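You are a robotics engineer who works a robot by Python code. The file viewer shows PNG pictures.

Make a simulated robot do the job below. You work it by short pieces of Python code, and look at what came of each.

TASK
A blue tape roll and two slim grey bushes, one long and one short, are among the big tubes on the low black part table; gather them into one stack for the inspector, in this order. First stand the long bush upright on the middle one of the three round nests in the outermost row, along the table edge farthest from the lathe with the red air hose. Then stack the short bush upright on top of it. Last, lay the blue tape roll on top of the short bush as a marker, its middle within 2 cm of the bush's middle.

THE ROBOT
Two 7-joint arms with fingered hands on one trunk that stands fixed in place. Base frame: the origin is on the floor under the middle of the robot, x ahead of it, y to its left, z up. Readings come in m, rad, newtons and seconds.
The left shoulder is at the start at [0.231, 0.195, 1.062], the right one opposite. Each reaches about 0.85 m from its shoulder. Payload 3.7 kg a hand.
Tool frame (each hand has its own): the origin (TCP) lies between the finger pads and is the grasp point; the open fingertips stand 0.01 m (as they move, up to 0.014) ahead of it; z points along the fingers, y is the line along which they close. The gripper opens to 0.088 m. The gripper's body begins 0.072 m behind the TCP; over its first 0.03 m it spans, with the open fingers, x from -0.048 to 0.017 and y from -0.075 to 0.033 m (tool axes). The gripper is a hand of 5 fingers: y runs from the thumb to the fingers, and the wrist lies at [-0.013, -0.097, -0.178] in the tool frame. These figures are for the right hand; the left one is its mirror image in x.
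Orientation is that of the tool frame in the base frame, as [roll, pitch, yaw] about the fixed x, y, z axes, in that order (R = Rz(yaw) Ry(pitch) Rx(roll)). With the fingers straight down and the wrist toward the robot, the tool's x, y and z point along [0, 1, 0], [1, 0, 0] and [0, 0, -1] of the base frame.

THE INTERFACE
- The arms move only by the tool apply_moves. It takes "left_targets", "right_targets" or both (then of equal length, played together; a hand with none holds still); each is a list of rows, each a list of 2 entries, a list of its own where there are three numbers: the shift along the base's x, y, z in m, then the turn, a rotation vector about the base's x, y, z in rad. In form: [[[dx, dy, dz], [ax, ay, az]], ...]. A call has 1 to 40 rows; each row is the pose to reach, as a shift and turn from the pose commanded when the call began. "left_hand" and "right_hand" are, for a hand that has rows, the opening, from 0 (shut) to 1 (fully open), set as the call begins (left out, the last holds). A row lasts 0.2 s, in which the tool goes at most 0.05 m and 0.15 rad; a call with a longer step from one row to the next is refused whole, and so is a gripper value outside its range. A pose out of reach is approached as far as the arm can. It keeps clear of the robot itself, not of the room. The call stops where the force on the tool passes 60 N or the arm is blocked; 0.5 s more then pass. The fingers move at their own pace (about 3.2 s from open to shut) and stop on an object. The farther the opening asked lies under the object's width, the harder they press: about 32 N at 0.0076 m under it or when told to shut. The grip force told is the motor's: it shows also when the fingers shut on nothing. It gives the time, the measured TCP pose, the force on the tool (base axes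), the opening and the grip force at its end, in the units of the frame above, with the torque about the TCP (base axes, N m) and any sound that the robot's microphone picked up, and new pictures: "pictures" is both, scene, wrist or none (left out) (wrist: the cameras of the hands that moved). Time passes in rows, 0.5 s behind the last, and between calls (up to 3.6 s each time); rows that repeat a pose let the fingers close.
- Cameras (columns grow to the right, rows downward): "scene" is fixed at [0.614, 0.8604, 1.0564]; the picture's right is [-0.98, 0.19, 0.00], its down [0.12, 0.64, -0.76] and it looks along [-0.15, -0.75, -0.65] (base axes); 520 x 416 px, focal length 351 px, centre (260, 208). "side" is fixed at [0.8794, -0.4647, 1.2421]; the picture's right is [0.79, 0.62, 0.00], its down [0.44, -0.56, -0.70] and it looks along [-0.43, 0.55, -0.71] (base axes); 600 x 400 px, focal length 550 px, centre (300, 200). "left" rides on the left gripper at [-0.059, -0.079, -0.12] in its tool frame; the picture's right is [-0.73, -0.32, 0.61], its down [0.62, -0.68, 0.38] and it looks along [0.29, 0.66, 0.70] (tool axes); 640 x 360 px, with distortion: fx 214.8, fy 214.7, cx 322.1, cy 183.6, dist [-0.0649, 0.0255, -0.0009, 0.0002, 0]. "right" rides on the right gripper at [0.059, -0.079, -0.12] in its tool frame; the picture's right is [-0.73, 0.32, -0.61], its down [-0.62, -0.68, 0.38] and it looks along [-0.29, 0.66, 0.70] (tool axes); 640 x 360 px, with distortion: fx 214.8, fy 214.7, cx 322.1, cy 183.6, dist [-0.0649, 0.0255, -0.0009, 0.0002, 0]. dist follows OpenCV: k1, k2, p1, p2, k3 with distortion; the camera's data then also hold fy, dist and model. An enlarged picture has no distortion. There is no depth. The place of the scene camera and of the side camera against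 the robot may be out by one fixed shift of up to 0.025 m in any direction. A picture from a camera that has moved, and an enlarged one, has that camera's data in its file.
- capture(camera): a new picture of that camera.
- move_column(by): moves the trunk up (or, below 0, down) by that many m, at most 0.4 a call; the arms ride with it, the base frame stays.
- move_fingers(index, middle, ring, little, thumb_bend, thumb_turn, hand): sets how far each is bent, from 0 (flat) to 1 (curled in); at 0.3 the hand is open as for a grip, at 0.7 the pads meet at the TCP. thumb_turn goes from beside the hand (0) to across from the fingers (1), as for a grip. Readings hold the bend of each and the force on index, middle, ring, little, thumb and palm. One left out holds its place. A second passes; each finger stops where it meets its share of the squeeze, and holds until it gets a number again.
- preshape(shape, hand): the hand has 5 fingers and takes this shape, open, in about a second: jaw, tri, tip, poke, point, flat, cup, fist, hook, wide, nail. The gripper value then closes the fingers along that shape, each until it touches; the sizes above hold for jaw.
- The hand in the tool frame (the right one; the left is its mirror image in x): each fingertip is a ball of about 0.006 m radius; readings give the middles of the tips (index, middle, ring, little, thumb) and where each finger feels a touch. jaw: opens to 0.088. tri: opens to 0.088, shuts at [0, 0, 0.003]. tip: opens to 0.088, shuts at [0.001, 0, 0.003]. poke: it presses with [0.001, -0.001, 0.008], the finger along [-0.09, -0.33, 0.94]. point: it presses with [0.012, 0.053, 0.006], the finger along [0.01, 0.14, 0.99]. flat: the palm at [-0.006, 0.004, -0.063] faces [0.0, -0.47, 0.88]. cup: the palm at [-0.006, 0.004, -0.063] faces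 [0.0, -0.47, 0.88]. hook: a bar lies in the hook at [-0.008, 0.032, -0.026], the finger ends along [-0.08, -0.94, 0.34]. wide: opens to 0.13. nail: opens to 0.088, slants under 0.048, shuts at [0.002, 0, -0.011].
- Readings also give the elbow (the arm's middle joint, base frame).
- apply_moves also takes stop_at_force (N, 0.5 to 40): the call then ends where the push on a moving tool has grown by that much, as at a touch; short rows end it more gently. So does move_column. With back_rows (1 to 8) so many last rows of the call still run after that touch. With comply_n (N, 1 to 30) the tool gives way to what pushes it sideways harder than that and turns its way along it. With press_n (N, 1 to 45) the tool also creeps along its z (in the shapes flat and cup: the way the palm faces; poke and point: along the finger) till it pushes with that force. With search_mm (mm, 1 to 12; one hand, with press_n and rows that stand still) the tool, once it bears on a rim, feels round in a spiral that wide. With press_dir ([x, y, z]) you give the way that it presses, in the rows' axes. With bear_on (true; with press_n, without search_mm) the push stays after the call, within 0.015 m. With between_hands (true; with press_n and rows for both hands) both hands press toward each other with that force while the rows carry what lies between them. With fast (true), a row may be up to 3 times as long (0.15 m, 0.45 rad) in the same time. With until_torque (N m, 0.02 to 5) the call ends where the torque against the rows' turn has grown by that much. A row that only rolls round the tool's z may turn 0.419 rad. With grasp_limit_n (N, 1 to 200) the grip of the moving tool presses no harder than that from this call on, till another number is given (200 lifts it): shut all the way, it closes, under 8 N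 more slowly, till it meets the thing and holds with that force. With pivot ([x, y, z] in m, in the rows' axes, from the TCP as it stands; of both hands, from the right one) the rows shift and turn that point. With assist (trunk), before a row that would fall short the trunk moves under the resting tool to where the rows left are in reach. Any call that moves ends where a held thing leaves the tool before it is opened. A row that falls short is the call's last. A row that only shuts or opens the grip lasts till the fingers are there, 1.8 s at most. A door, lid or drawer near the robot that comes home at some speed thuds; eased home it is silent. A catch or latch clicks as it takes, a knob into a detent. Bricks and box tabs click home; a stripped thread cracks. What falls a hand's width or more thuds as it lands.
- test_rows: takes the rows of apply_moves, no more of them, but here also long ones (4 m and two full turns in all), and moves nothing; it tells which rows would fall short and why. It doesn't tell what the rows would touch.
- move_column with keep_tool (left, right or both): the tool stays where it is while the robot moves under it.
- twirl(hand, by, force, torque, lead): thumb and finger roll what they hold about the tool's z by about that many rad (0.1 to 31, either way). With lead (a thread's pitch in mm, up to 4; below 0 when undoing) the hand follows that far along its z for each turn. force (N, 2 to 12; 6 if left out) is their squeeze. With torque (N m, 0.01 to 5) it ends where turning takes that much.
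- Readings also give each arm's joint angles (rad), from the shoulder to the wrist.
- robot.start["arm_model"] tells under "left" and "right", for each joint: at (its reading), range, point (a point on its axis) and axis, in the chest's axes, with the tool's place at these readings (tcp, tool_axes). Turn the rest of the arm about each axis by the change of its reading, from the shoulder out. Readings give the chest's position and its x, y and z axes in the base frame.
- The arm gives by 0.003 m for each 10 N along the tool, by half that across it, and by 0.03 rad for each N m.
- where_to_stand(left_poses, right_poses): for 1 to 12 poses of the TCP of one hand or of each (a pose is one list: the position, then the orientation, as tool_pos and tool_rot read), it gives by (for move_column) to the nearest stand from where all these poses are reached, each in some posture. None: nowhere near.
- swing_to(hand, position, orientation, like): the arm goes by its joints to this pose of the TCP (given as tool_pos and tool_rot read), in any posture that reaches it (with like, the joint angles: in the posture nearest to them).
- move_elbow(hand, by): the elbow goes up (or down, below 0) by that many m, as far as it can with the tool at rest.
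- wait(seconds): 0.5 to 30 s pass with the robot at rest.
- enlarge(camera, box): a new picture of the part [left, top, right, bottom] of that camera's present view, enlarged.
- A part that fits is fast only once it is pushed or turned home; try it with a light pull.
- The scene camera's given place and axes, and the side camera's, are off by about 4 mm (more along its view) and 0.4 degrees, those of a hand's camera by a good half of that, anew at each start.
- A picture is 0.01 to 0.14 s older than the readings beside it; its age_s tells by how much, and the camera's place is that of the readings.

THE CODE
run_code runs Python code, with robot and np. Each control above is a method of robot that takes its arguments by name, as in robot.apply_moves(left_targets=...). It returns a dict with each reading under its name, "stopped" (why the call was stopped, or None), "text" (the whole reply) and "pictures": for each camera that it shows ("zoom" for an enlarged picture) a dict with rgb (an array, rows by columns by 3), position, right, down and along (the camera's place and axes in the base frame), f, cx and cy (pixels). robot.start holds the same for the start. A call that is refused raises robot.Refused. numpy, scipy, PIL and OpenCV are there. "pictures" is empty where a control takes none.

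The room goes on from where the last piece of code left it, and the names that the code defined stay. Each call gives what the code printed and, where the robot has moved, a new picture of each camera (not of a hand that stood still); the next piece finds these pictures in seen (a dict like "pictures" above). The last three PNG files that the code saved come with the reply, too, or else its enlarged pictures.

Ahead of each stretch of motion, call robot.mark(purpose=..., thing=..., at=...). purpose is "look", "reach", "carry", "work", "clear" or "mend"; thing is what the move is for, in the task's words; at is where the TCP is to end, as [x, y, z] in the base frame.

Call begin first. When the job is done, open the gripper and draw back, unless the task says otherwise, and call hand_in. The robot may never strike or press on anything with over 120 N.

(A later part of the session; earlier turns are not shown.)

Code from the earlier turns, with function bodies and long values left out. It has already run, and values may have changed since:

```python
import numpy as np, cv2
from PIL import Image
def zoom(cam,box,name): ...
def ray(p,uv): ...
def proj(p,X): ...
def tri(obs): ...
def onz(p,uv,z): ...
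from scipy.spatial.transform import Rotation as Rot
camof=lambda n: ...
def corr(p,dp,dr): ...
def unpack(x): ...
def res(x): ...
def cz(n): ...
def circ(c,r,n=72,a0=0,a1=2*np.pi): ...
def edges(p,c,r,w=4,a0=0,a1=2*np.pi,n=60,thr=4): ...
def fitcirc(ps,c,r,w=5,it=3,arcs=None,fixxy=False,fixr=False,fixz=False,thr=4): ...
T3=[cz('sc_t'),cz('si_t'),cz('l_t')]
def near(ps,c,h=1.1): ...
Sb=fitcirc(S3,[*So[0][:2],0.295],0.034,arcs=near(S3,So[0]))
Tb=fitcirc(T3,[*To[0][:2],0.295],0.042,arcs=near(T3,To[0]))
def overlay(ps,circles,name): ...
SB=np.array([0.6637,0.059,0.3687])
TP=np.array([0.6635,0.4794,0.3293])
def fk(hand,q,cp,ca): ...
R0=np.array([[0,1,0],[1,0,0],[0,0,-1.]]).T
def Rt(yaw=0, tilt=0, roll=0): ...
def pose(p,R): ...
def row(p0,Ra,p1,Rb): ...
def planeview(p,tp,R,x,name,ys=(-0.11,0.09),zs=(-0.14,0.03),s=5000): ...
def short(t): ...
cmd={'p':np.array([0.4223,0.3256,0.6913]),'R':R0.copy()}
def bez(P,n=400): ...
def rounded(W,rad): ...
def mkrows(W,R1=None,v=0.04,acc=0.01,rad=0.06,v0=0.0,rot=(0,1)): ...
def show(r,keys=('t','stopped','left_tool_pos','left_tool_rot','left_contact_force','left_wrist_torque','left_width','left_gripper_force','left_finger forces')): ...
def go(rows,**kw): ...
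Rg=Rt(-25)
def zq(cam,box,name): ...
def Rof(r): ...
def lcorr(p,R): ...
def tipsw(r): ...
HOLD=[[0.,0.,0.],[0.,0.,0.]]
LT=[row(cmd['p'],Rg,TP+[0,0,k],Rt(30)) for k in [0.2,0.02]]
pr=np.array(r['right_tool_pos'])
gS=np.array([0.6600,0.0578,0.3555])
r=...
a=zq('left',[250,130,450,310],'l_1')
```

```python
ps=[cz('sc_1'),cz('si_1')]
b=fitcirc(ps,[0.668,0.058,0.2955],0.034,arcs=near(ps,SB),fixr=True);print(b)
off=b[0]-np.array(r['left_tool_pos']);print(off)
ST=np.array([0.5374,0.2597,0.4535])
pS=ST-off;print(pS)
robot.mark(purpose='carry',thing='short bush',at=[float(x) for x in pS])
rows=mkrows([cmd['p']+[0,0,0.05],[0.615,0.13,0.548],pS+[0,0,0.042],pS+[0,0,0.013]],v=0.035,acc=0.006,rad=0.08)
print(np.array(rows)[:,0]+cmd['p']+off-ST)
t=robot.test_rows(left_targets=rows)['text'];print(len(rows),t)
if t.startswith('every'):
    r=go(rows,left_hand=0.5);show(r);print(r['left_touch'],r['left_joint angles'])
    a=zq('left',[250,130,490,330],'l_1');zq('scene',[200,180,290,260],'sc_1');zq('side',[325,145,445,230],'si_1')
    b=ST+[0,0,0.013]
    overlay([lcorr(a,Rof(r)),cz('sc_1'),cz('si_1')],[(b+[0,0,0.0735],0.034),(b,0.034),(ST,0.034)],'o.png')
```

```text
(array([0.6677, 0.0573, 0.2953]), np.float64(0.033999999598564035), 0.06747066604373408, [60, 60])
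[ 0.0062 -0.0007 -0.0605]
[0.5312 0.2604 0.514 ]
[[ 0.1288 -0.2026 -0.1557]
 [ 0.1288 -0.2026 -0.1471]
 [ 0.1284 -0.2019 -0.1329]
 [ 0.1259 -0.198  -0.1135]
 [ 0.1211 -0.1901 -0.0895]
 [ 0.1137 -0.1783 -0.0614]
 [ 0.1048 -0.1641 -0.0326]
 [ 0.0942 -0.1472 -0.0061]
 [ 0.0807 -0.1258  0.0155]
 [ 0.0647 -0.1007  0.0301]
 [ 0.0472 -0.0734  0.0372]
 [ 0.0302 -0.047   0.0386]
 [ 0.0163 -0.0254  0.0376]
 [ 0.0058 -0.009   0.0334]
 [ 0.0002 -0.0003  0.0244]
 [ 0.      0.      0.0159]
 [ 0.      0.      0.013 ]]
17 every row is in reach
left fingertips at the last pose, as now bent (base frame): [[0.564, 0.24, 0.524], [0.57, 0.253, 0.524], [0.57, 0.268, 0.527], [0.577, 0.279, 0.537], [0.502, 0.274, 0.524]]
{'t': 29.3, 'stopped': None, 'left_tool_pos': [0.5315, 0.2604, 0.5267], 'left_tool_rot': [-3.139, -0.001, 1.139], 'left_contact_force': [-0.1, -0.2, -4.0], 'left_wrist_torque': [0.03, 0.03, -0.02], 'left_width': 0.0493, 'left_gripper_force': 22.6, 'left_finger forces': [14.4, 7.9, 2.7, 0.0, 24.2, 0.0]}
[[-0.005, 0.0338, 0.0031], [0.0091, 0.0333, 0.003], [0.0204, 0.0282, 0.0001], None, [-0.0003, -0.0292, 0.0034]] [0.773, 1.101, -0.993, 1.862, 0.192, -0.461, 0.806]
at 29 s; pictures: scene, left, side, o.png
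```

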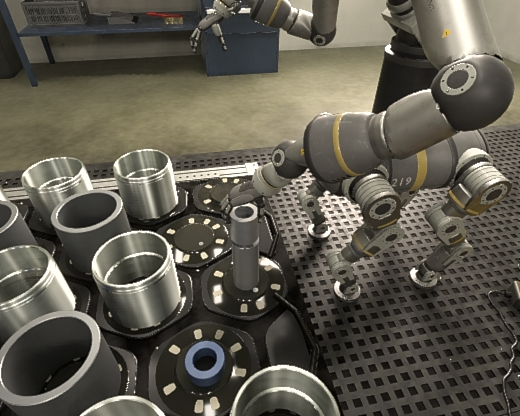

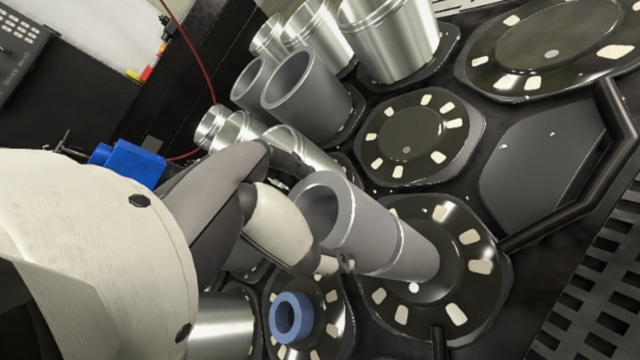

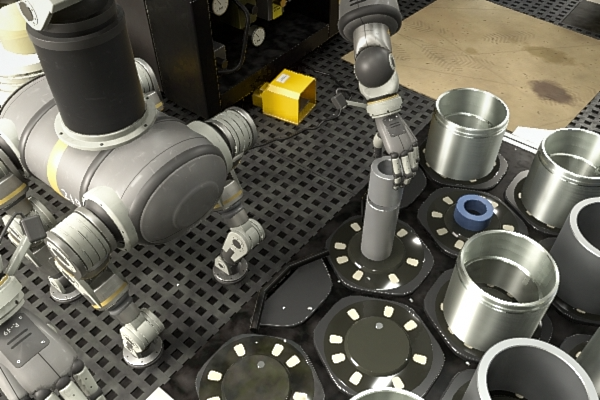

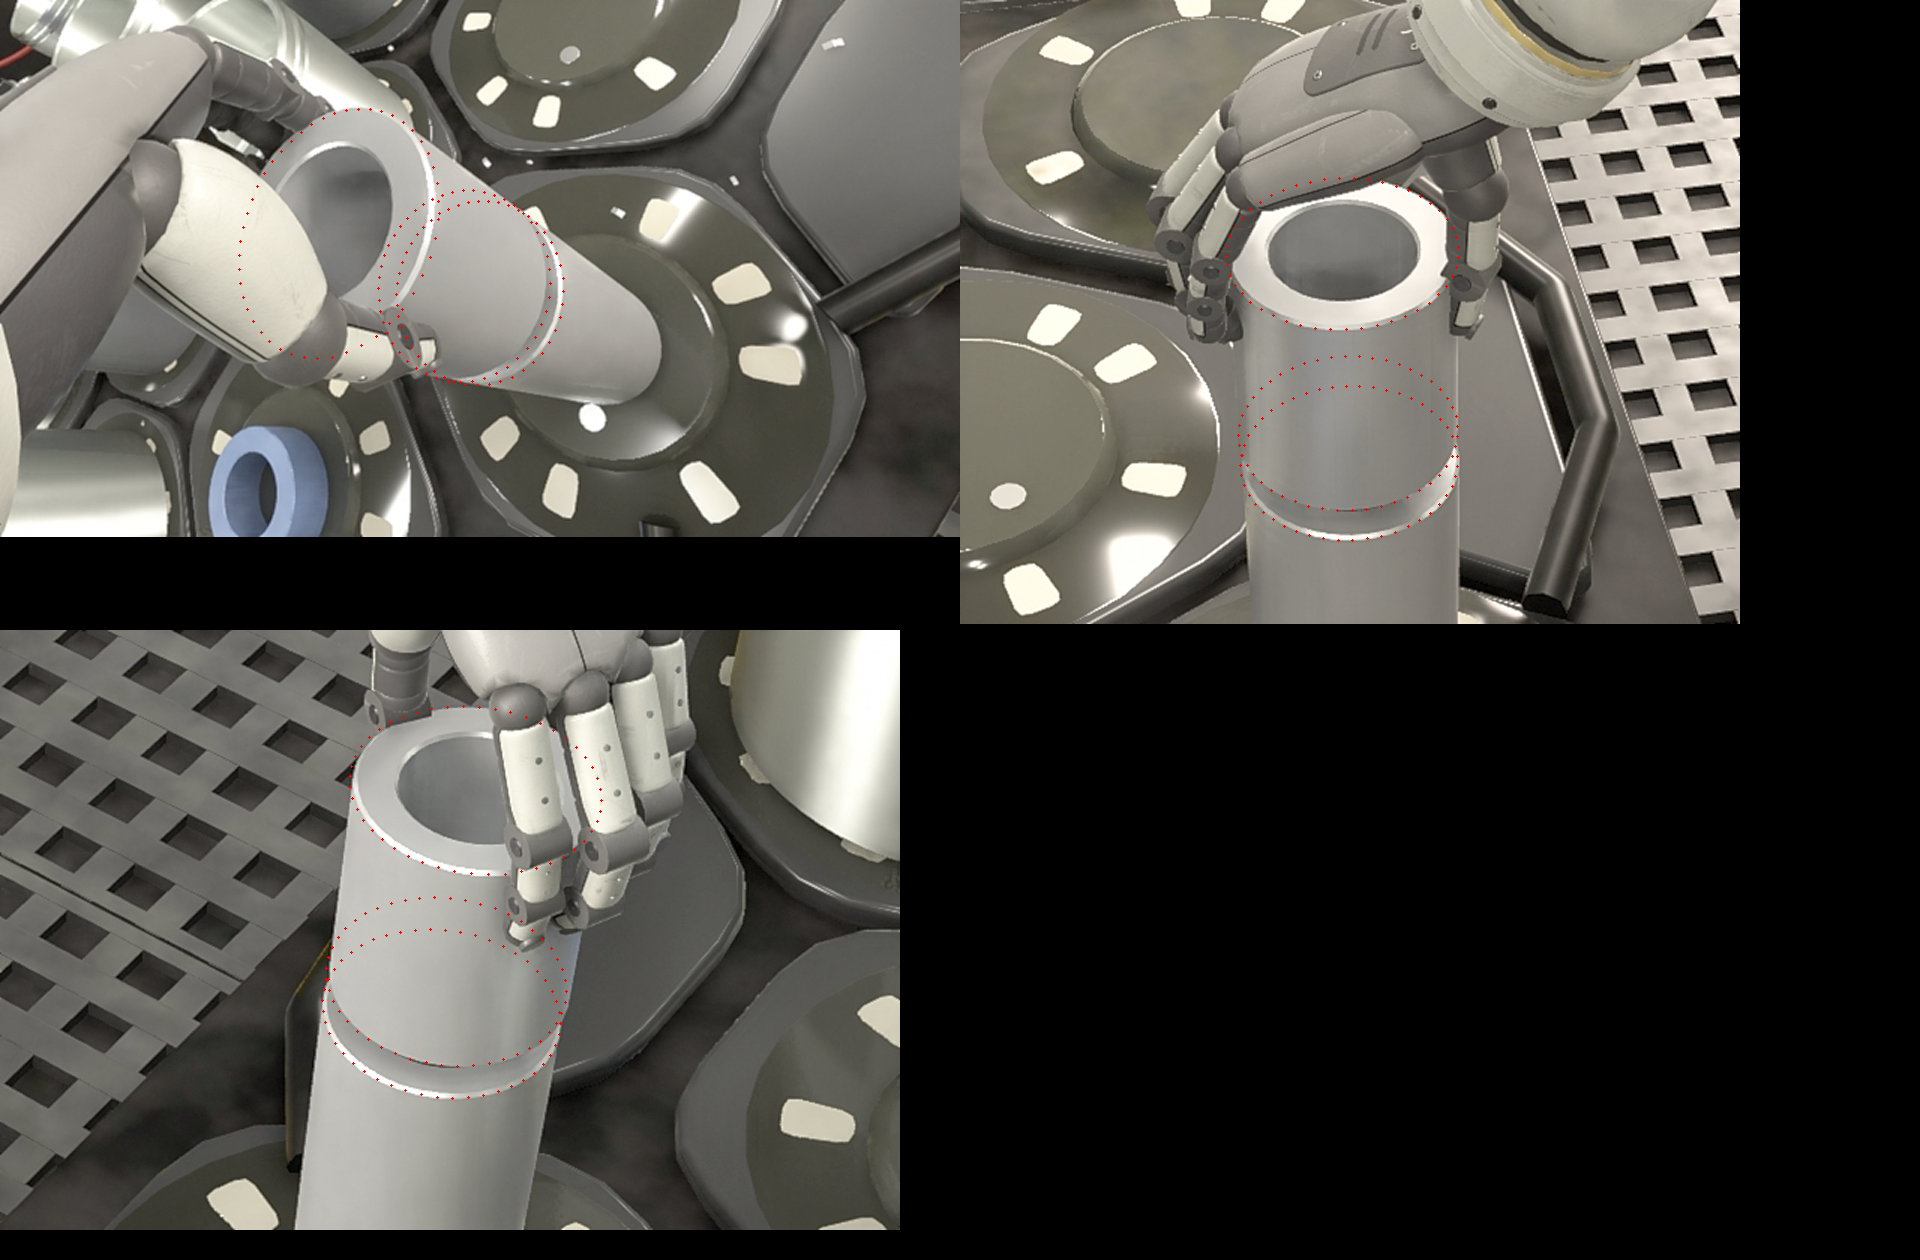

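```python
robot.mark(purpose='carry',thing='short bush',at=[float(x) for x in pS])
zs=[0.003,0.007,0.010,0.0115]+list(np.arange(0.0125,0.020,0.001))
r=go([[[0,0,-float(z)],[0,0,0]] for z in zs],stop_at_force=4);show(r)
if r['stopped'] and abs(r['left_tool_pos'][2]-pS[2])<0.002:
    robot.mark(purpose='clear',thing='short bush',at=[float(x) for x in cmd['p']+[0,0,0.045]])
    r=go([HOLD],left_hand=1.0);show(r)
zq('scene',[200,195,290,275],'sc_1');zq('side',[325,150,445,235],'si_1')
ps=[cz('sc_1'),cz('si_1')]
overlay(ps,[(ST+[0,0,0.0735],0.034),(ST,0.034)],'o.png')
print(short(robot.test_rows(left_targets=[row(cmd['p'],Rg,TP+[0,0,k],Rt(30)) for k in [0.25,0.02]])['text']))
for z in [1.5,1.6,1.7,1.75,1.8,1.85]:
    print(z,short(robot.test_rows(left_targets=[row(cmd['p'],Rg,[0.8,0.3,1.1],Rt(0,60)),row(cmd['p'],Rg,[0.6,0.3,z],Rt(0,120))])['text']))
```

```text
STOPPED stopped in row 8 (left hand): the force on the tool changed by as much as was asked; the commanded pose now lies on the row's line, as far along as the tool got
{'t': 31.5, 'stopped': "stopped in row 8 (left hand): the force on the tool changed by as much as was asked; the commanded pose now lies on the row's line, as far along as the tool got", 'left_tool_pos': [0.532, 0.261, 0.5161], 'left_tool_rot': [-3.139, -0.001, 1.137], 'left_contact_force': [-0.1, 0.4, -1.9], 'left_wrist_torque': [-0.01, 0.03, -0.04], 'left_width': 0.0493, 'left_gripper_force': 22.3, 'left_finger forces': [13.8, 7.9, 2.8, 0.1, 23.3, 0.0]}
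left  row 2 (row 2: the arm is stretched; short by 0.044 m and 0.0 rad; no clear posture reaches the last pose from here; )
1.5 every row is in reach
1.6 every row is in reach
1.7 every row is in reach
1.75 every row is in reach
1.8 left  row 2 (row 2: joint 1 at its end (1 is at the shoulder); short by 0.04 m and 0.052 rad; the last pose is in reach with the trunk moved by 0.1 m; )
1.85 left  row 2 (row 2: joint 1 at its end (1 is at the shoulder); short by 0.103 m and 0.14 rad; the last pose is in reach with the trunk moved by 0.1 m; )
at 31 s; pictures: scene, left, side, o.png
```

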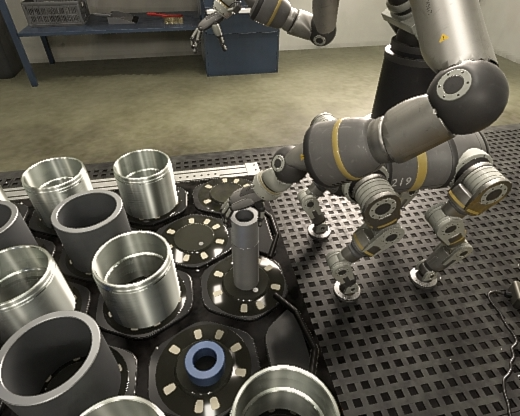

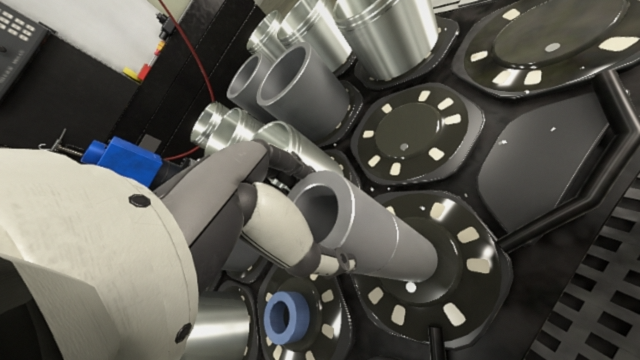

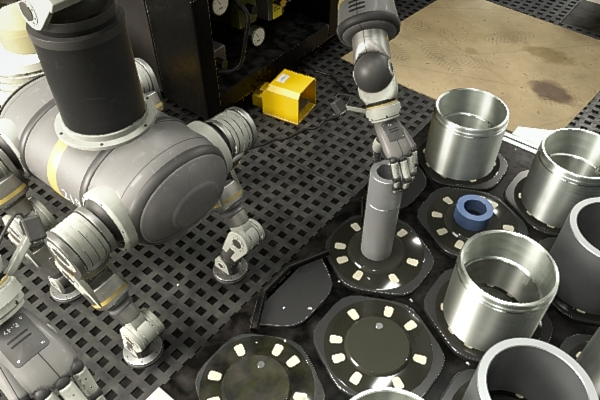

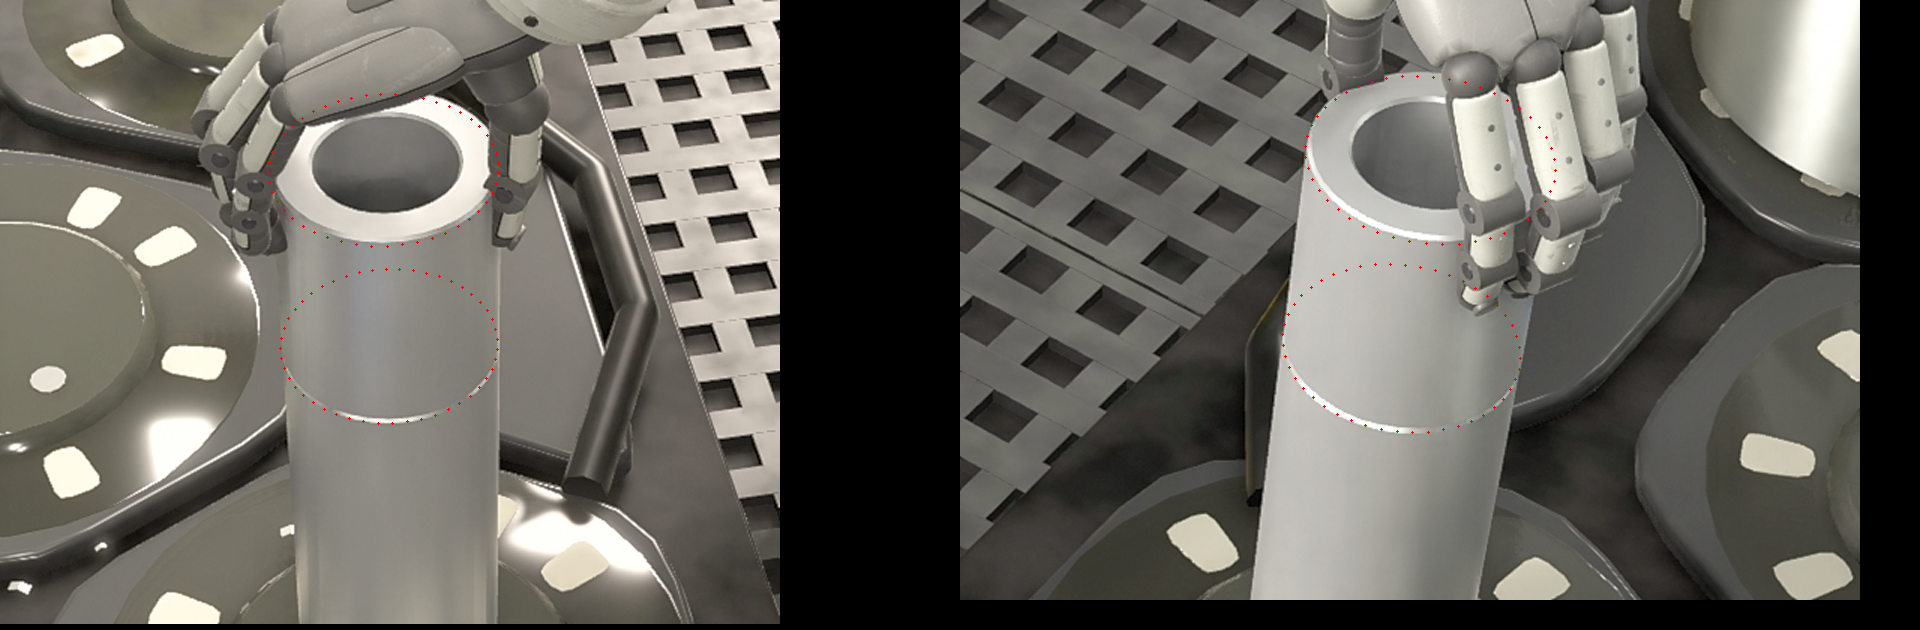

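```python
robot.mark(purpose='clear',thing='short bush',at=[float(x) for x in cmd['p']+[0,0,0.045]])
r=go([[[0,0,-0.0007],[0,0,0]]],left_hand=1.0);show(r);last=r
zq('scene',[200,195,290,275],'sc_1');zq('side',[325,150,445,235],'si_1')
ps=[cz('sc_1'),cz('si_1')]
print(fitcirc(ps,ST+[0,0,0.074],0.034,arcs=near(ps,ST,0.8),fixr=True))
overlay(ps,[(ST+[0,0,0.0735],0.034),(ST,0.034)],'o.png')
NT=fitcirc(T3,[0.667,0.476,0.295],0.0606,thr=1.5,w=8,fixz=True,fixr=True);print(NT)
zq('scene',[135,295,295,416],'sc_2');zq('side',[360,150,540,270],'si_2')
overlay(T3[:1]+[cz('sc_2'),cz('si_2'),T3[2]],[NT[:2],Tb[:2]],'o2.png')
```

```text
{'t': 33.4, 'stopped': None, 'left_tool_pos': [0.5318, 0.261, 0.5159], 'left_tool_rot': [-3.141, -0.001, 1.139], 'left_contact_force': [-1.1, -0.1, 0.7], 'left_wrist_torque': [-0.01, 0.03, 0.0], 'left_width': 0.0826, 'left_gripper_force': 0.1, 'left_finger forces': [0.0, 0.0, 0.1, 0.0, 0.1, 0.0]}
(array([0.538 , 0.2593, 0.5289]), np.float64(0.03399999562484085), 0.3241769783557877, [60, 57])
(array([0.6677, 0.4747, 0.295 ]), np.float64(0.06060002711148263), 0.7401406319149304, [58, 55, 50])
at 33 s; pictures: scene, left, side, o.png, o2.png
```

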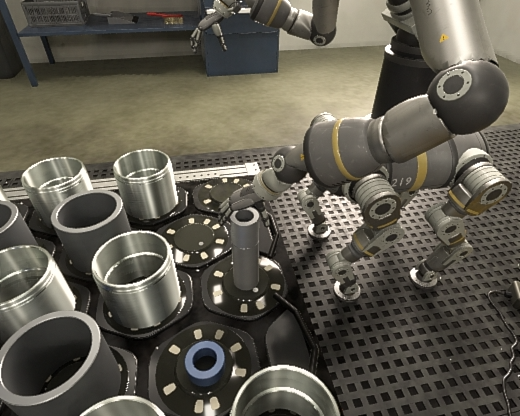

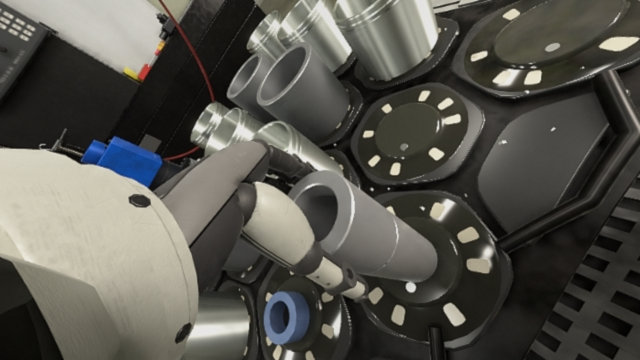

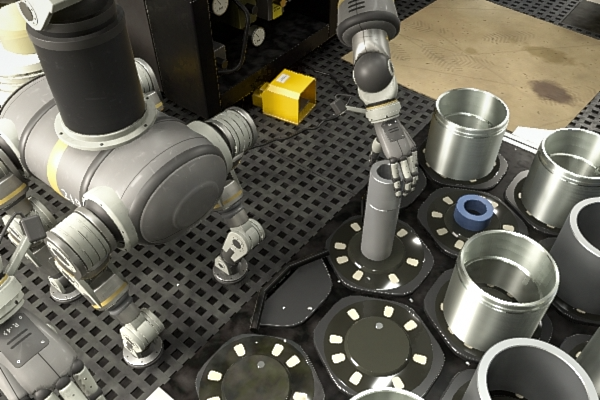

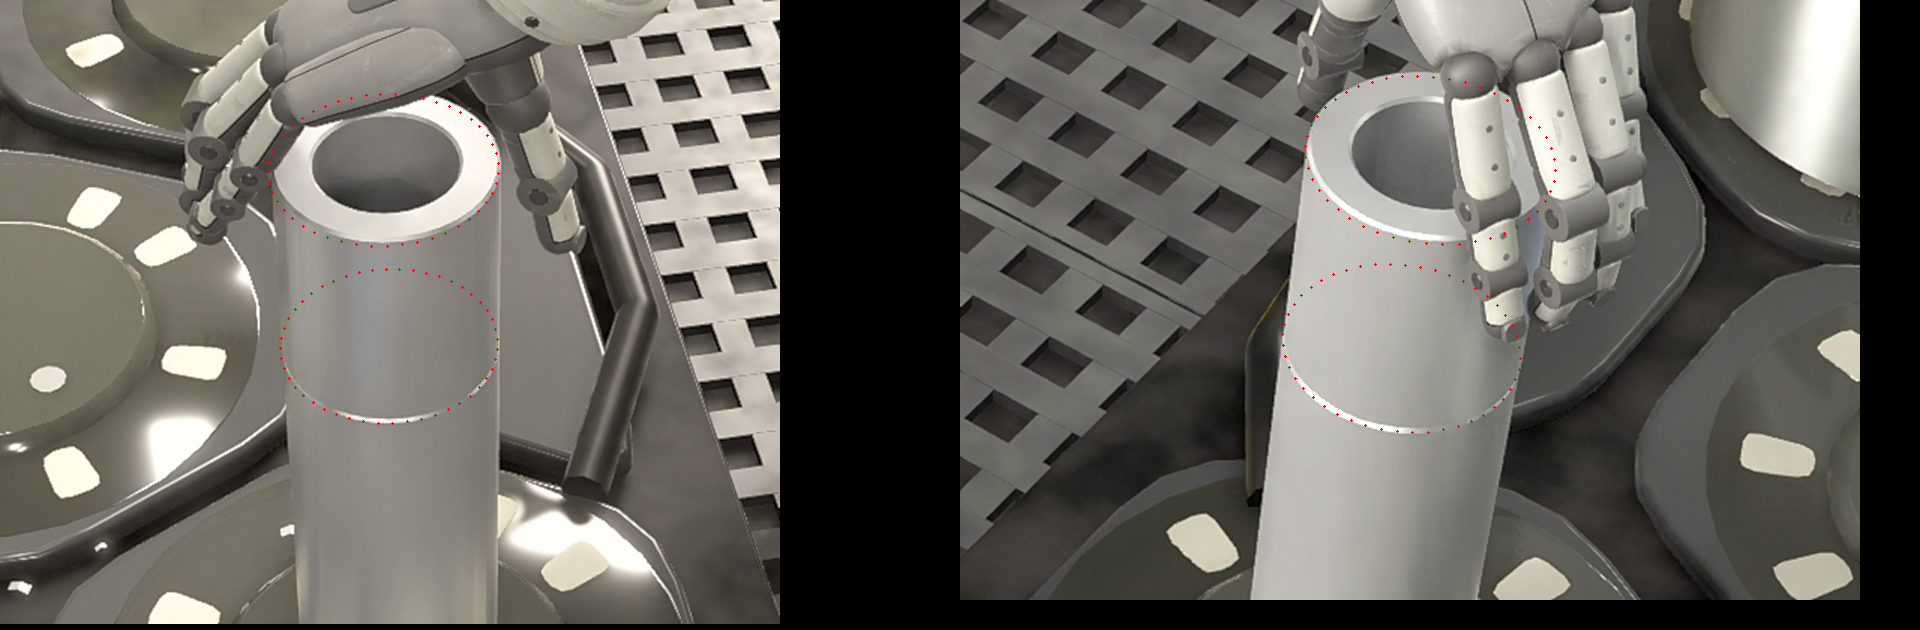

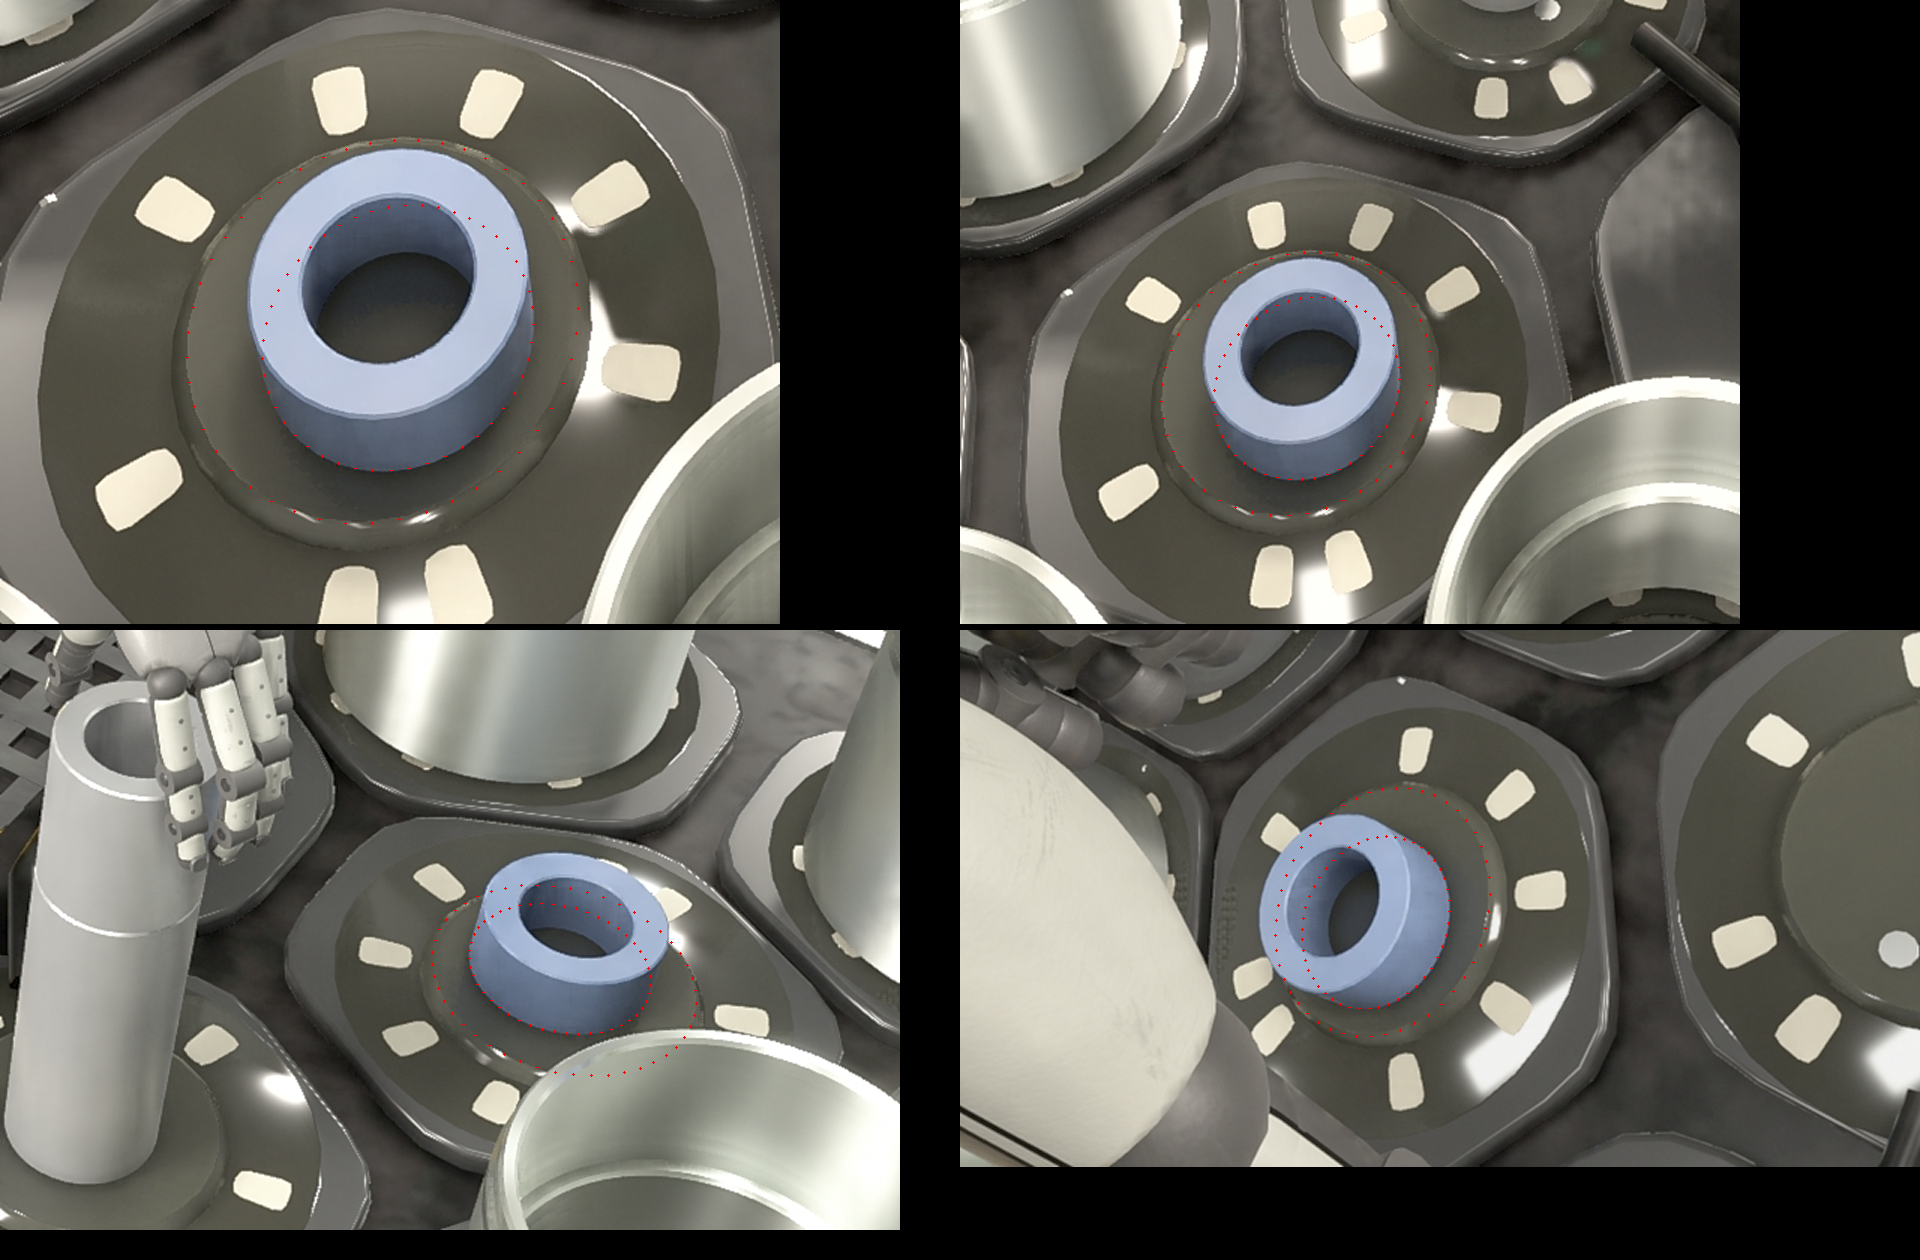

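```python
print(last['text'])
cp=np.array(last['chest position']);ca=np.array(last['chest axes'])
_,_,pp=fk('left',last['left_joint angles'],cp,ca);SH=pp[1];print(SH)
for y in [0.07,0.08,0.09,0.1]:
    o,d=ray(cz('sc_w'),(333,197));a=o+d*(y-o[1])/d[1];o,d=ray(cz('si_w'),(103,45));print(a,o+d*(-y-o[1])/d[1])
WT=np.array([0.0126,-0.0969,-0.1778])
u=TP[:2]-[0.0023,0]-SH[:2];D=np.linalg.norm(u);u/=D;yawT=np.degrees(np.arctan2(u[1],u[0]));print(D,u,yawT)
U=np.r_[u,0];K=np.array([0,0,1.])
cmd['p']=np.array([0.5316,0.2607,0.5155])
print(robot.test_rows(left_targets=[HOLD])['text'],tipsw(last))
for L in [0.636,0.640,0.642,0.644,0.646,0.648,0.652,0.66,0.68]:
    W=SH+L*(U*np.sin(np.radians(34))-K*np.cos(np.radians(34)));R=Rt(yawT,-8)
    t=robot.test_rows(left_targets=[row(cmd['p'],Rg,W-R@WT+[0,0,k],R) for k in [0.2,0.03,0]])
    print(L,short(t['text']))
print(t.keys())
zoom('scene',[370,0,480,88],'sc_w')
```

```text
t: 33.4
left_tool_pos: [0.5318, 0.261, 0.5159]
left_tool_rot: [-3.141, -0.001, 1.139]
left_contact_force: [-1.1, -0.1, 0.7]
left_wrist_torque: [-0.01, 0.03, 0.0]
left_width: 0.0826
left_gripper_force: 0.1
left_shape: jaw
left_bend: [0.3, 0.3, 0.3, 0.34, 0.34, 0.97]
left_finger forces: [0.0, 0.0, 0.1, 0.0, 0.1, 0.0]
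left_fingertips: [[-0.005, 0.0506, 0.0019], [0.0088, 0.0498, 0.003], [0.0229, 0.0495, -0.0004], [0.0358, 0.0447, -0.0149], [0.0002, -0.0503, 0.0009]]
left_joint angles: [0.764, 1.075, -0.991, 1.822, 0.178, -0.44, 0.801]
left_elbow: [0.2678, 0.477, 0.8784]
right_tool_pos: [0.5418, -0.4022, 0.7103]
right_tool_rot: [3.142, 0.0, 1.573]
right_contact_force: [0.2, 0.8, -0.5]
right_wrist_torque: [0.02, 0.01, 0.0]
right_width: 0.0881
right_gripper_force: 0.0
right_shape: jaw
right_bend: [0.3, 0.3, 0.3, 0.3, 0.3, 0.97]
right_finger forces: [0.1, 0.0, 0.0, 0.0, 0.0, 0.0]
right_fingertips: [[0.005, 0.0487, 0.0018], [-0.0092, 0.051, 0.0027], [-0.0226, 0.0499, 0.0009], [-0.0354, 0.0482, -0.016], [-0.0005, -0.049, 0.0007]]
right_joint angles: [0.368, 0.431, 0.562, 2.183, 0.703, -1.412, -0.159]
right_elbow: [0.1673, -0.3491, 0.7718]
left joints allow a turn about the tool's z of: [0.349, -5.061]
trunk travel left (down, up): [-0.088, 0.328]
chest position: [0.2183, 0.0004, 1.0705]
chest axes: [[0.7791, 0.0, -0.6269], [0.0, 1.0, 0.0], [0.6269, 0.0, 0.7791]]
[0.2339 0.1954 1.058 ]
[0.0271 0.07   0.8322] [ 0.0112 -0.07    0.825 ]
[0.0346 0.08   0.8351] [ 0.0337 -0.08    0.8359]
[0.0421 0.09   0.838 ] [ 0.0561 -0.09    0.8467]
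[0.0496 0.1    0.841 ] [ 0.0786 -0.1     0.8576]
0.5130854442721992 [0.8328 0.5535] 33.60842680811256
every row is in reach
left fingertips at the last pose, as now bent (base frame): [[0.575, 0.235, 0.513], [0.581, 0.248, 0.512], [0.586, 0.26, 0.515], [0.587, 0.273, 0.53], [0.485, 0.282, 0.514]] [[0.5757 0.2353 0.514 ]
 [0.5807 0.2482 0.5129]
 [0.5863 0.2611 0.5163]
 [0.5874 0.2748 0.5308]
 [0.4862 0.2822 0.515 ]]
0.636 every row is in reach
0.64 every row is in reach
0.642 every row is in reach
0.644 every row is in reach
0.646 left  row 3 (row 3: the arm is stretched; short by 0.005 m and 0.0 rad; no clear posture reaches the last pose from here; )
0.648 left  row 3 (row 3: the arm is stretched; short by 0.007 m and 0.0 rad; no clear posture reaches the last pose from here; )
0.652 left  row 3 (row 3: the arm is stretched; short by 0.012 m and 0.0 rad; no clear posture reaches the last pose from here; )
0.66 left  row 3 (row 3: the arm is stretched; short by 0.021 m and 0.0 rad; no clear posture reaches the last pose from here; )
0.68 left  row 2, 3 (row 2: the arm is stretched; short by 0.018 m and 0.0 rad; no clear posture reaches the last pose from here; )
dict_keys(['stopped', 'text', 'left hand would fall short', 'left fingertips at the last pose, as now bent (base frame)', 'pictures'])
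sc_w {'position': array([0.614 , 0.8604, 1.0564]), 'right': array([-0.9814,  0.1919,  0.    ]), 'down': array([ 0.1244,  0.6364, -0.7612]), 'along': array([-0.1461, -0.7471, -0.6485]), 'f': 1660.9, 'cx': -520.0, 'cy': 983.3, 'age_s': 0.059, 'rgb': (416, 520, 3)}
at 33 s; pictures: scene, side, sc_w.png
```

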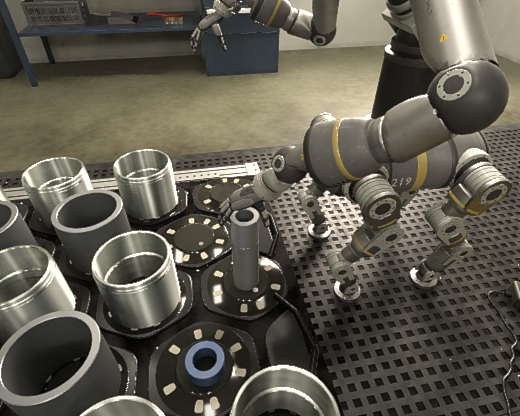

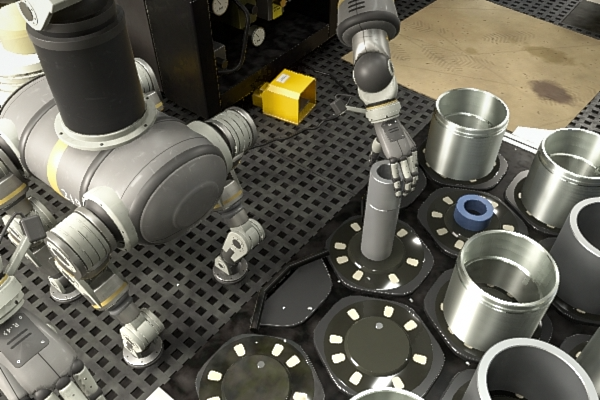

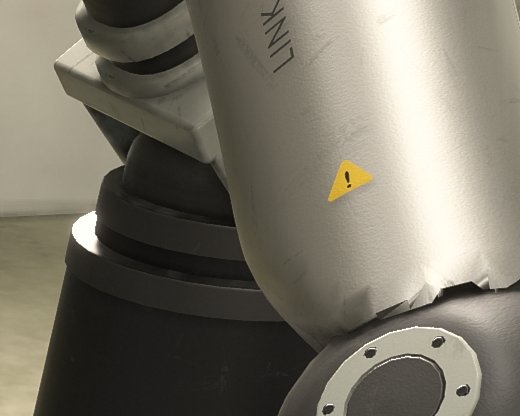

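```python
zq('side',[320,60,440,140],'si_c');zq('scene',[225,125,325,205],'sc_c');zq('side',[0,190,120,270],'si_rc')
def dots(p,X,col=(255,0,0),s=1.5):
    im=cv2.resize(p['rgb'],None,fx=s,fy=s,interpolation=cv2.INTER_CUBIC);im=(255*(im/255.)**0.7).astype(np.uint8)
    for x,rad in X:
        q=proj(p,x)[0];dist=(np.array(x)-p['position'])@p['along']
        cv2.circle(im,(int(q[0]*s),int(q[1]*s)),max(2,int(rad*p['f']/dist*s)),col,1)
    o=np.zeros((630,960,3),np.uint8);o[:im.shape[0],:im.shape[1]]=im;return o
tp=np.array(last['left_tool_pos'])+[0.0023,0,-0.002];R=Rof(last)
X=[(tp+R@[-0.059,-0.079,-0.12],0),(tp+R@[-0.062,-0.086,-0.127],0.022),(tp+R@WT,0.04)]
tr=np.array(last['right_tool_pos'])+[0.0023,0,-0.002]
XR=[(tr+R0@[0.059,-0.079,-0.12],0),(tr+R0@[0.062,-0.086,-0.127],0.022)]
Image.fromarray(np.vstack([np.hstack([dots(cz('si_c'),X),dots(cz('sc_c'),X)]),np.hstack([dots(cz('si_rc'),XR),dots(cz('sc_ra'),XR)])])).save('o.png')
```

```text
at 33 s; pictures: o.png
```

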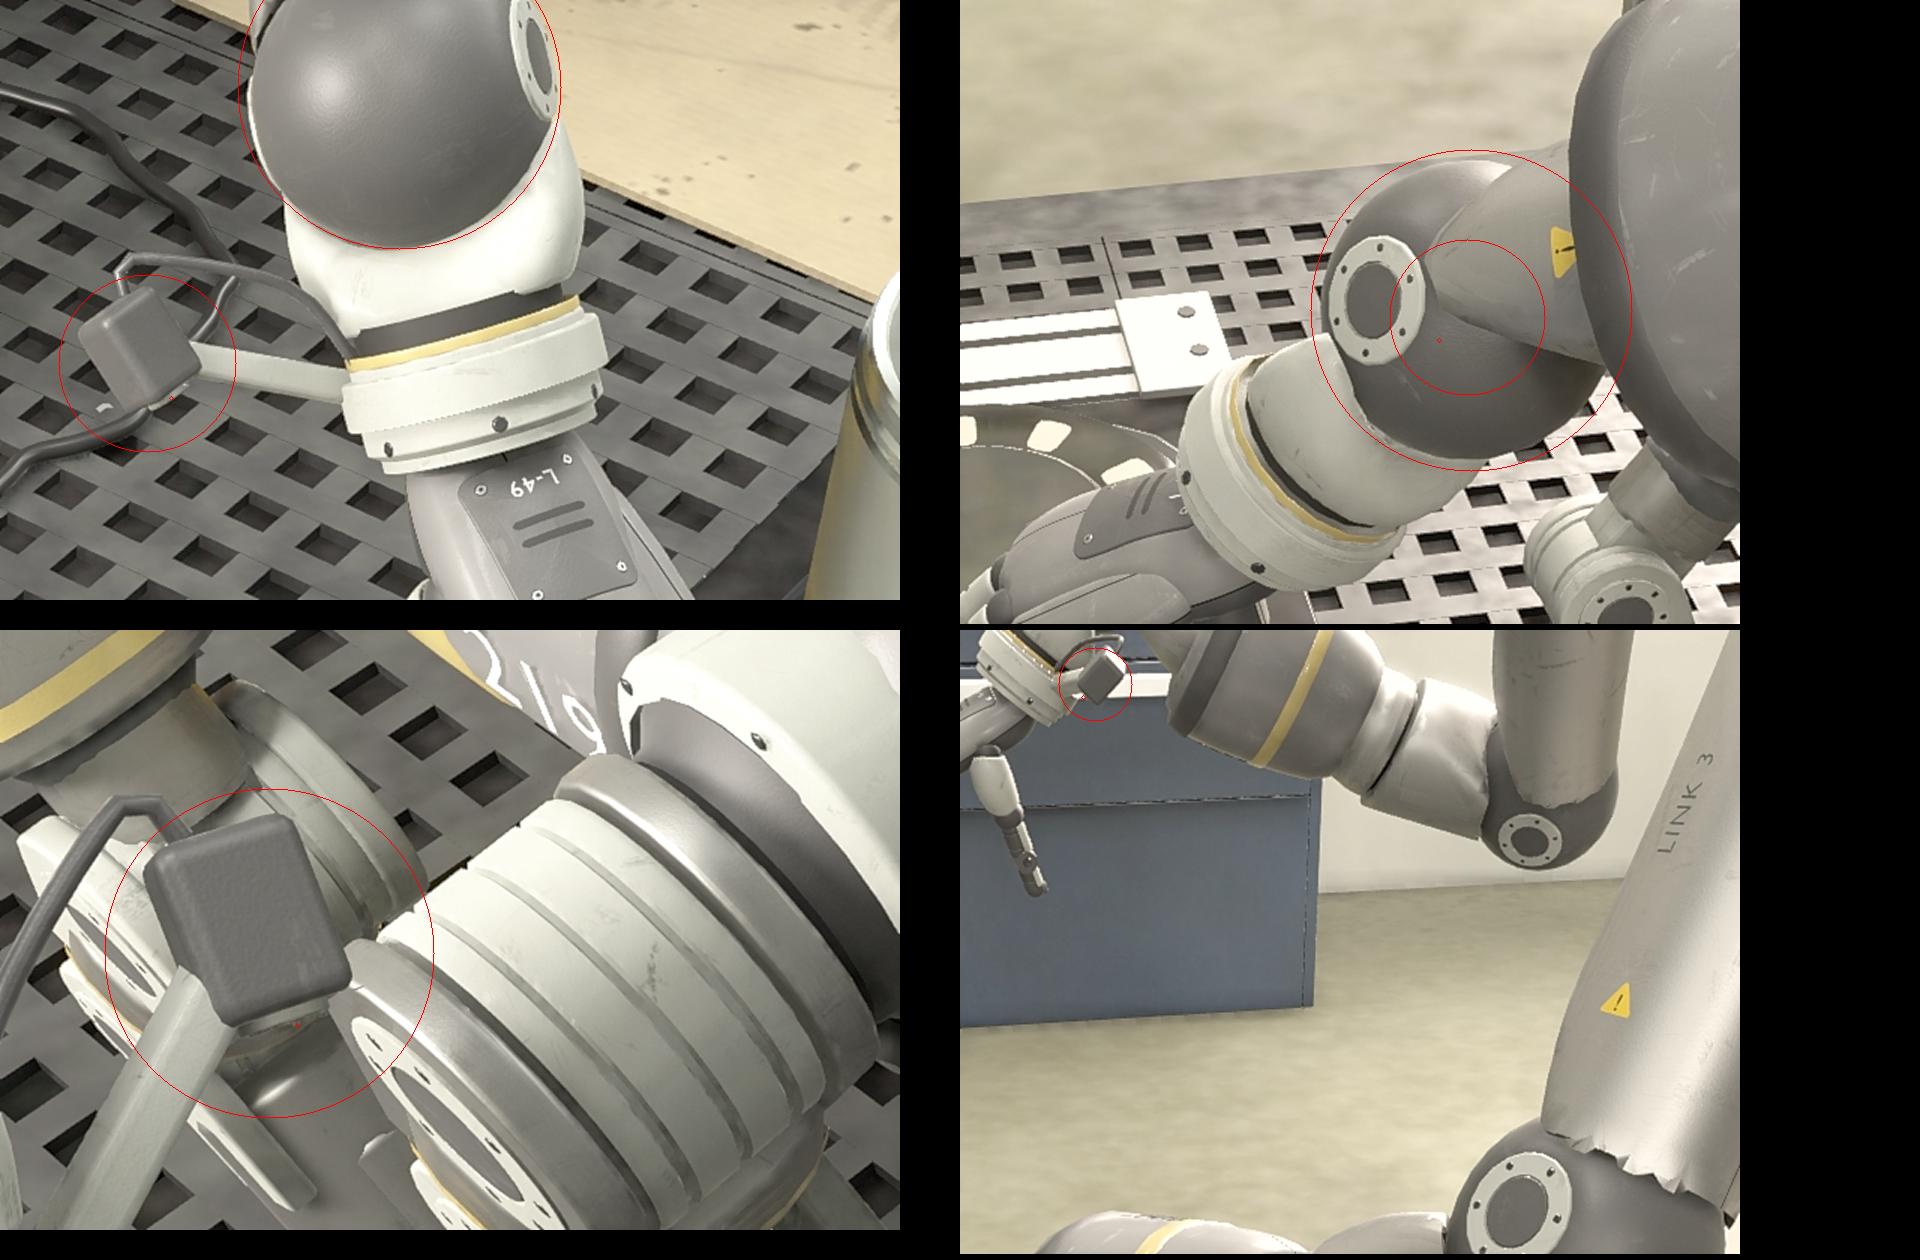

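```python
OFF=np.array([-0.0022,0.0015,0.0015])   # robot frame minus my camera frame
TT=TP+OFF;STK=np.array([0.5376,0.2595,0.5289])+OFF
OBS={'stack':(STK,0.034),'tubeM':(np.array([0.803,0.262,0.44]),0.092),'tubeL':(np.array([0.533,0.678,0.44]),0.092),'tubeL2':(np.array([0.798,0.67,0.44]),0.092)}
SPH={'cam':([-0.0635,-0.089,-0.131],0.018),'cable':([-0.068,-0.1,-0.143],0.004),'wrist':(WT,0.04),'flange':([0.0126,-0.055,-0.122],0.038),'thumb':([0,-0.05,0.001],0.008),'thumb2':([0,-0.033,-0.045],0.012),'idx':([-0.005,0.05,0.002],0.007),'ring':([0.023,0.05,0],0.007),'palm':([0.012,-0.005,-0.085],0.035)}
def clear(p,R):
    S_=[(k,p+R@np.array(c),rad) for k,(c,rad) in SPH.items()]
    W=p+R@WT;d=(SH-W)/np.linalg.norm(SH-W);S_+=[('fore',W+d*s,0.062) for s in (0.08,0.13)]
    out=[]
    for k,c,rad in S_:
        for n,(o,ro) in OBS.items():
            dh=max(0,np.linalg.norm(c[:2]-o[:2])-ro);dv=max(0,c[2]-o[2]);out.append((round(float(np.hypot(dh,dv)-rad),4),k,n))
    return min(out)
def lowest(xy,pt,R,L=0.642):
    # TCP pose that puts tool point pt over xy as low as the arm reaches
    p=np.r_[xy[:2],0]-R@np.array(pt);W=p+R@WT
    zW=SH[2]-np.sqrt(L*L-np.sum((W[:2]-SH[:2])**2));p[2]+=zW-W[2]
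    return p,(p+R@np.array(pt))[2]
NTt=NT[0]+OFF
for yaw in [24,28,32,36,40]:
    e=np.array([np.cos(np.radians(yaw)),np.sin(np.radians(yaw)),0])
    for tl in [-10,-5]:
        R=Rt(yaw,tl);p,z=lowest(TT-0.014*e,[0.002,0.072,-0.002],R);print('hook',yaw,tl,p,round(TT[2]-z,4),clear(p,R))
    for dr in [0.05,0.055,0.06]:
        R=Rt(yaw,0);p,z=lowest(TT-(dr+0.034)*e,[0.001,0,0.003],R);print('   pinch',dr,p,round(TT[2]-z,4),round(np.linalg.norm((TT-dr*e-NTt)[:2]),4),clear(p,R))
YW=32;e=np.array([np.cos(np.radians(YW)),np.sin(np.radians(YW)),0])
Rh=Rt(YW,-7);pH,_=lowest(TT-0.014*e,[0.002,0.072,-0.002],Rh)
rows=mkrows([cmd['p']+[0,0,0.03],cmd['p']+[0.003,0.008,0.06],[0.585,0.41,0.54],pH+[0,0,0.10],pH+[0,0,0.04]],Rh,v=0.028,acc=0.007,rad=0.05,rot=(0.13,0.85))
for rw in rows:
    p=cmd['p']+rw[0];R=Rot.from_rotvec(rw[1]).as_matrix()@cmd['R'];print(p,clear(p,R))
print(robot.test_rows(left_targets=rows+[row(cmd['p'],cmd['R'],pH,Rh)])['text'])
```

```text
hook 24 -10 [0.5842 0.4444 0.3413] 0.0 (0.0482, 'cam', 'stack')
hook 24 -5 [0.5836 0.4441 0.3364] -0.0013 (0.0418, 'cam', 'stack')
   pinch 0.05 [0.585  0.4458 0.3358] -0.002 0.0523 (0.0388, 'cam', 'stack')
   pinch 0.055 [0.5804 0.4438 0.3328] 0.001 0.0573 (0.0372, 'cam', 'stack')
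   pinch 0.06 [0.5758 0.4418 0.3299] 0.0039 0.0622 (0.0358, 'cam', 'stack')
hook 28 -10 [0.587  0.4391 0.3392] 0.0021 (0.0427, 'cam', 'stack')
hook 28 -5 [0.5864 0.4388 0.3342] 0.0009 (0.0344, 'cam', 'stack')
   pinch 0.05 [0.5876 0.4406 0.3334] 0.0004 0.0519 (0.0298, 'cam', 'stack')
   pinch 0.055 [0.5832 0.4382 0.3304] 0.0034 0.0569 (0.0274, 'cam', 'stack')
   pinch 0.06 [0.5788 0.4359 0.3275] 0.0063 0.0618 (0.0252, 'cam', 'stack')
hook 32 -10 [0.5901 0.434  0.3378] 0.0035 (0.0391, 'cam', 'stack')
hook 32 -5 [0.5895 0.4337 0.3328] 0.0023 (0.029, 'cam', 'stack')
   pinch 0.05 [0.5906 0.4355 0.3319] 0.0019 0.0515 (0.0227, 'cam', 'stack')
   pinch 0.055 [0.5864 0.4329 0.3289] 0.0049 0.0564 (0.0195, 'cam', 'stack')
   pinch 0.06 [0.5821 0.4302 0.3259] 0.0079 0.0614 (0.0164, 'cam', 'stack')
hook 36 -10 [0.5935 0.4292 0.3371] 0.0042 (0.0376, 'cam', 'stack')
hook 36 -5 [0.593  0.4288 0.3321] 0.003 (0.0261, 'cam', 'stack')
   pinch 0.05 [0.5939 0.4307 0.3312] 0.0026 0.051 (0.0182, 'cam', 'stack')
   pinch 0.055 [0.5899 0.4278 0.3282] 0.0056 0.056 (0.0141, 'cam', 'stack')
   pinch 0.06 [0.5858 0.4248 0.3252] 0.0086 0.061 (0.0102, 'cam', 'stack')
hook 40 -10 [0.5973 0.4246 0.3372] 0.0041 (0.0384, 'cam', 'stack')
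hook 40 -5 [0.5968 0.4242 0.3322] 0.0028 (0.0258, 'cam', 'stack')
   pinch 0.05 [0.5976 0.4261 0.3313] 0.0025 0.0506 (0.0168, 'cam', 'stack')
   pinch 0.055 [0.5938 0.4229 0.3283] 0.0055 0.0556 (0.0121, 'cam', 'stack')
   pinch 0.06 [0.5899 0.4197 0.3254] 0.0084 0.0605 (0.0074, 'cam', 'stack')
[0.5316 0.2607 0.5188] (0.0062, 'idx', 'stack')
[0.5316 0.2607 0.5285] (0.0062, 'idx', 'stack')
[0.532  0.2618 0.5447] (0.0109, 'idx', 'stack')
[0.5344 0.2684 0.5657] (0.0284, 'idx', 'stack')
[0.543  0.2923 0.5683] (0.0338, 'idx', 'stack')
[0.5516 0.3164 0.5635] (0.0438, 'idx', 'stack')
[0.5601 0.3402 0.5575] (0.0536, 'thumb', 'stack')
[0.5686 0.3641 0.5515] (0.0671, 'thumb', 'stack')
[0.5766 0.3869 0.5423] (0.0816, 'thumb', 'stack')
[0.5829 0.4056 0.5256] (0.0941, 'thumb', 'stack')
[0.5864 0.4177 0.5029] (0.1013, 'thumb', 'stack')
[0.5878 0.424  0.4777] (0.0796, 'cam', 'stack')
[0.5887 0.4288 0.4522] (0.0594, 'cam', 'stack')
[0.5893 0.4321 0.4264] (0.0434, 'cam', 'stack')
[0.5896 0.4336 0.4037] (0.0346, 'cam', 'stack')
[0.5897 0.4338 0.3874] (0.0328, 'cam', 'stack')
[0.5897 0.4338 0.3777] (0.0328, 'cam', 'stack')
[0.5897 0.4338 0.3744] (0.0328, 'cam', 'stack')
every row is in reach
left fingertips at the last pose, as now bent (base frame): [[0.634, 0.456, 0.325], [0.627, 0.468, 0.324], [0.619, 0.48, 0.327], [0.61, 0.488, 0.343], [0.546, 0.407, 0.339]]
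at 33 s; pictures: scene, side
```

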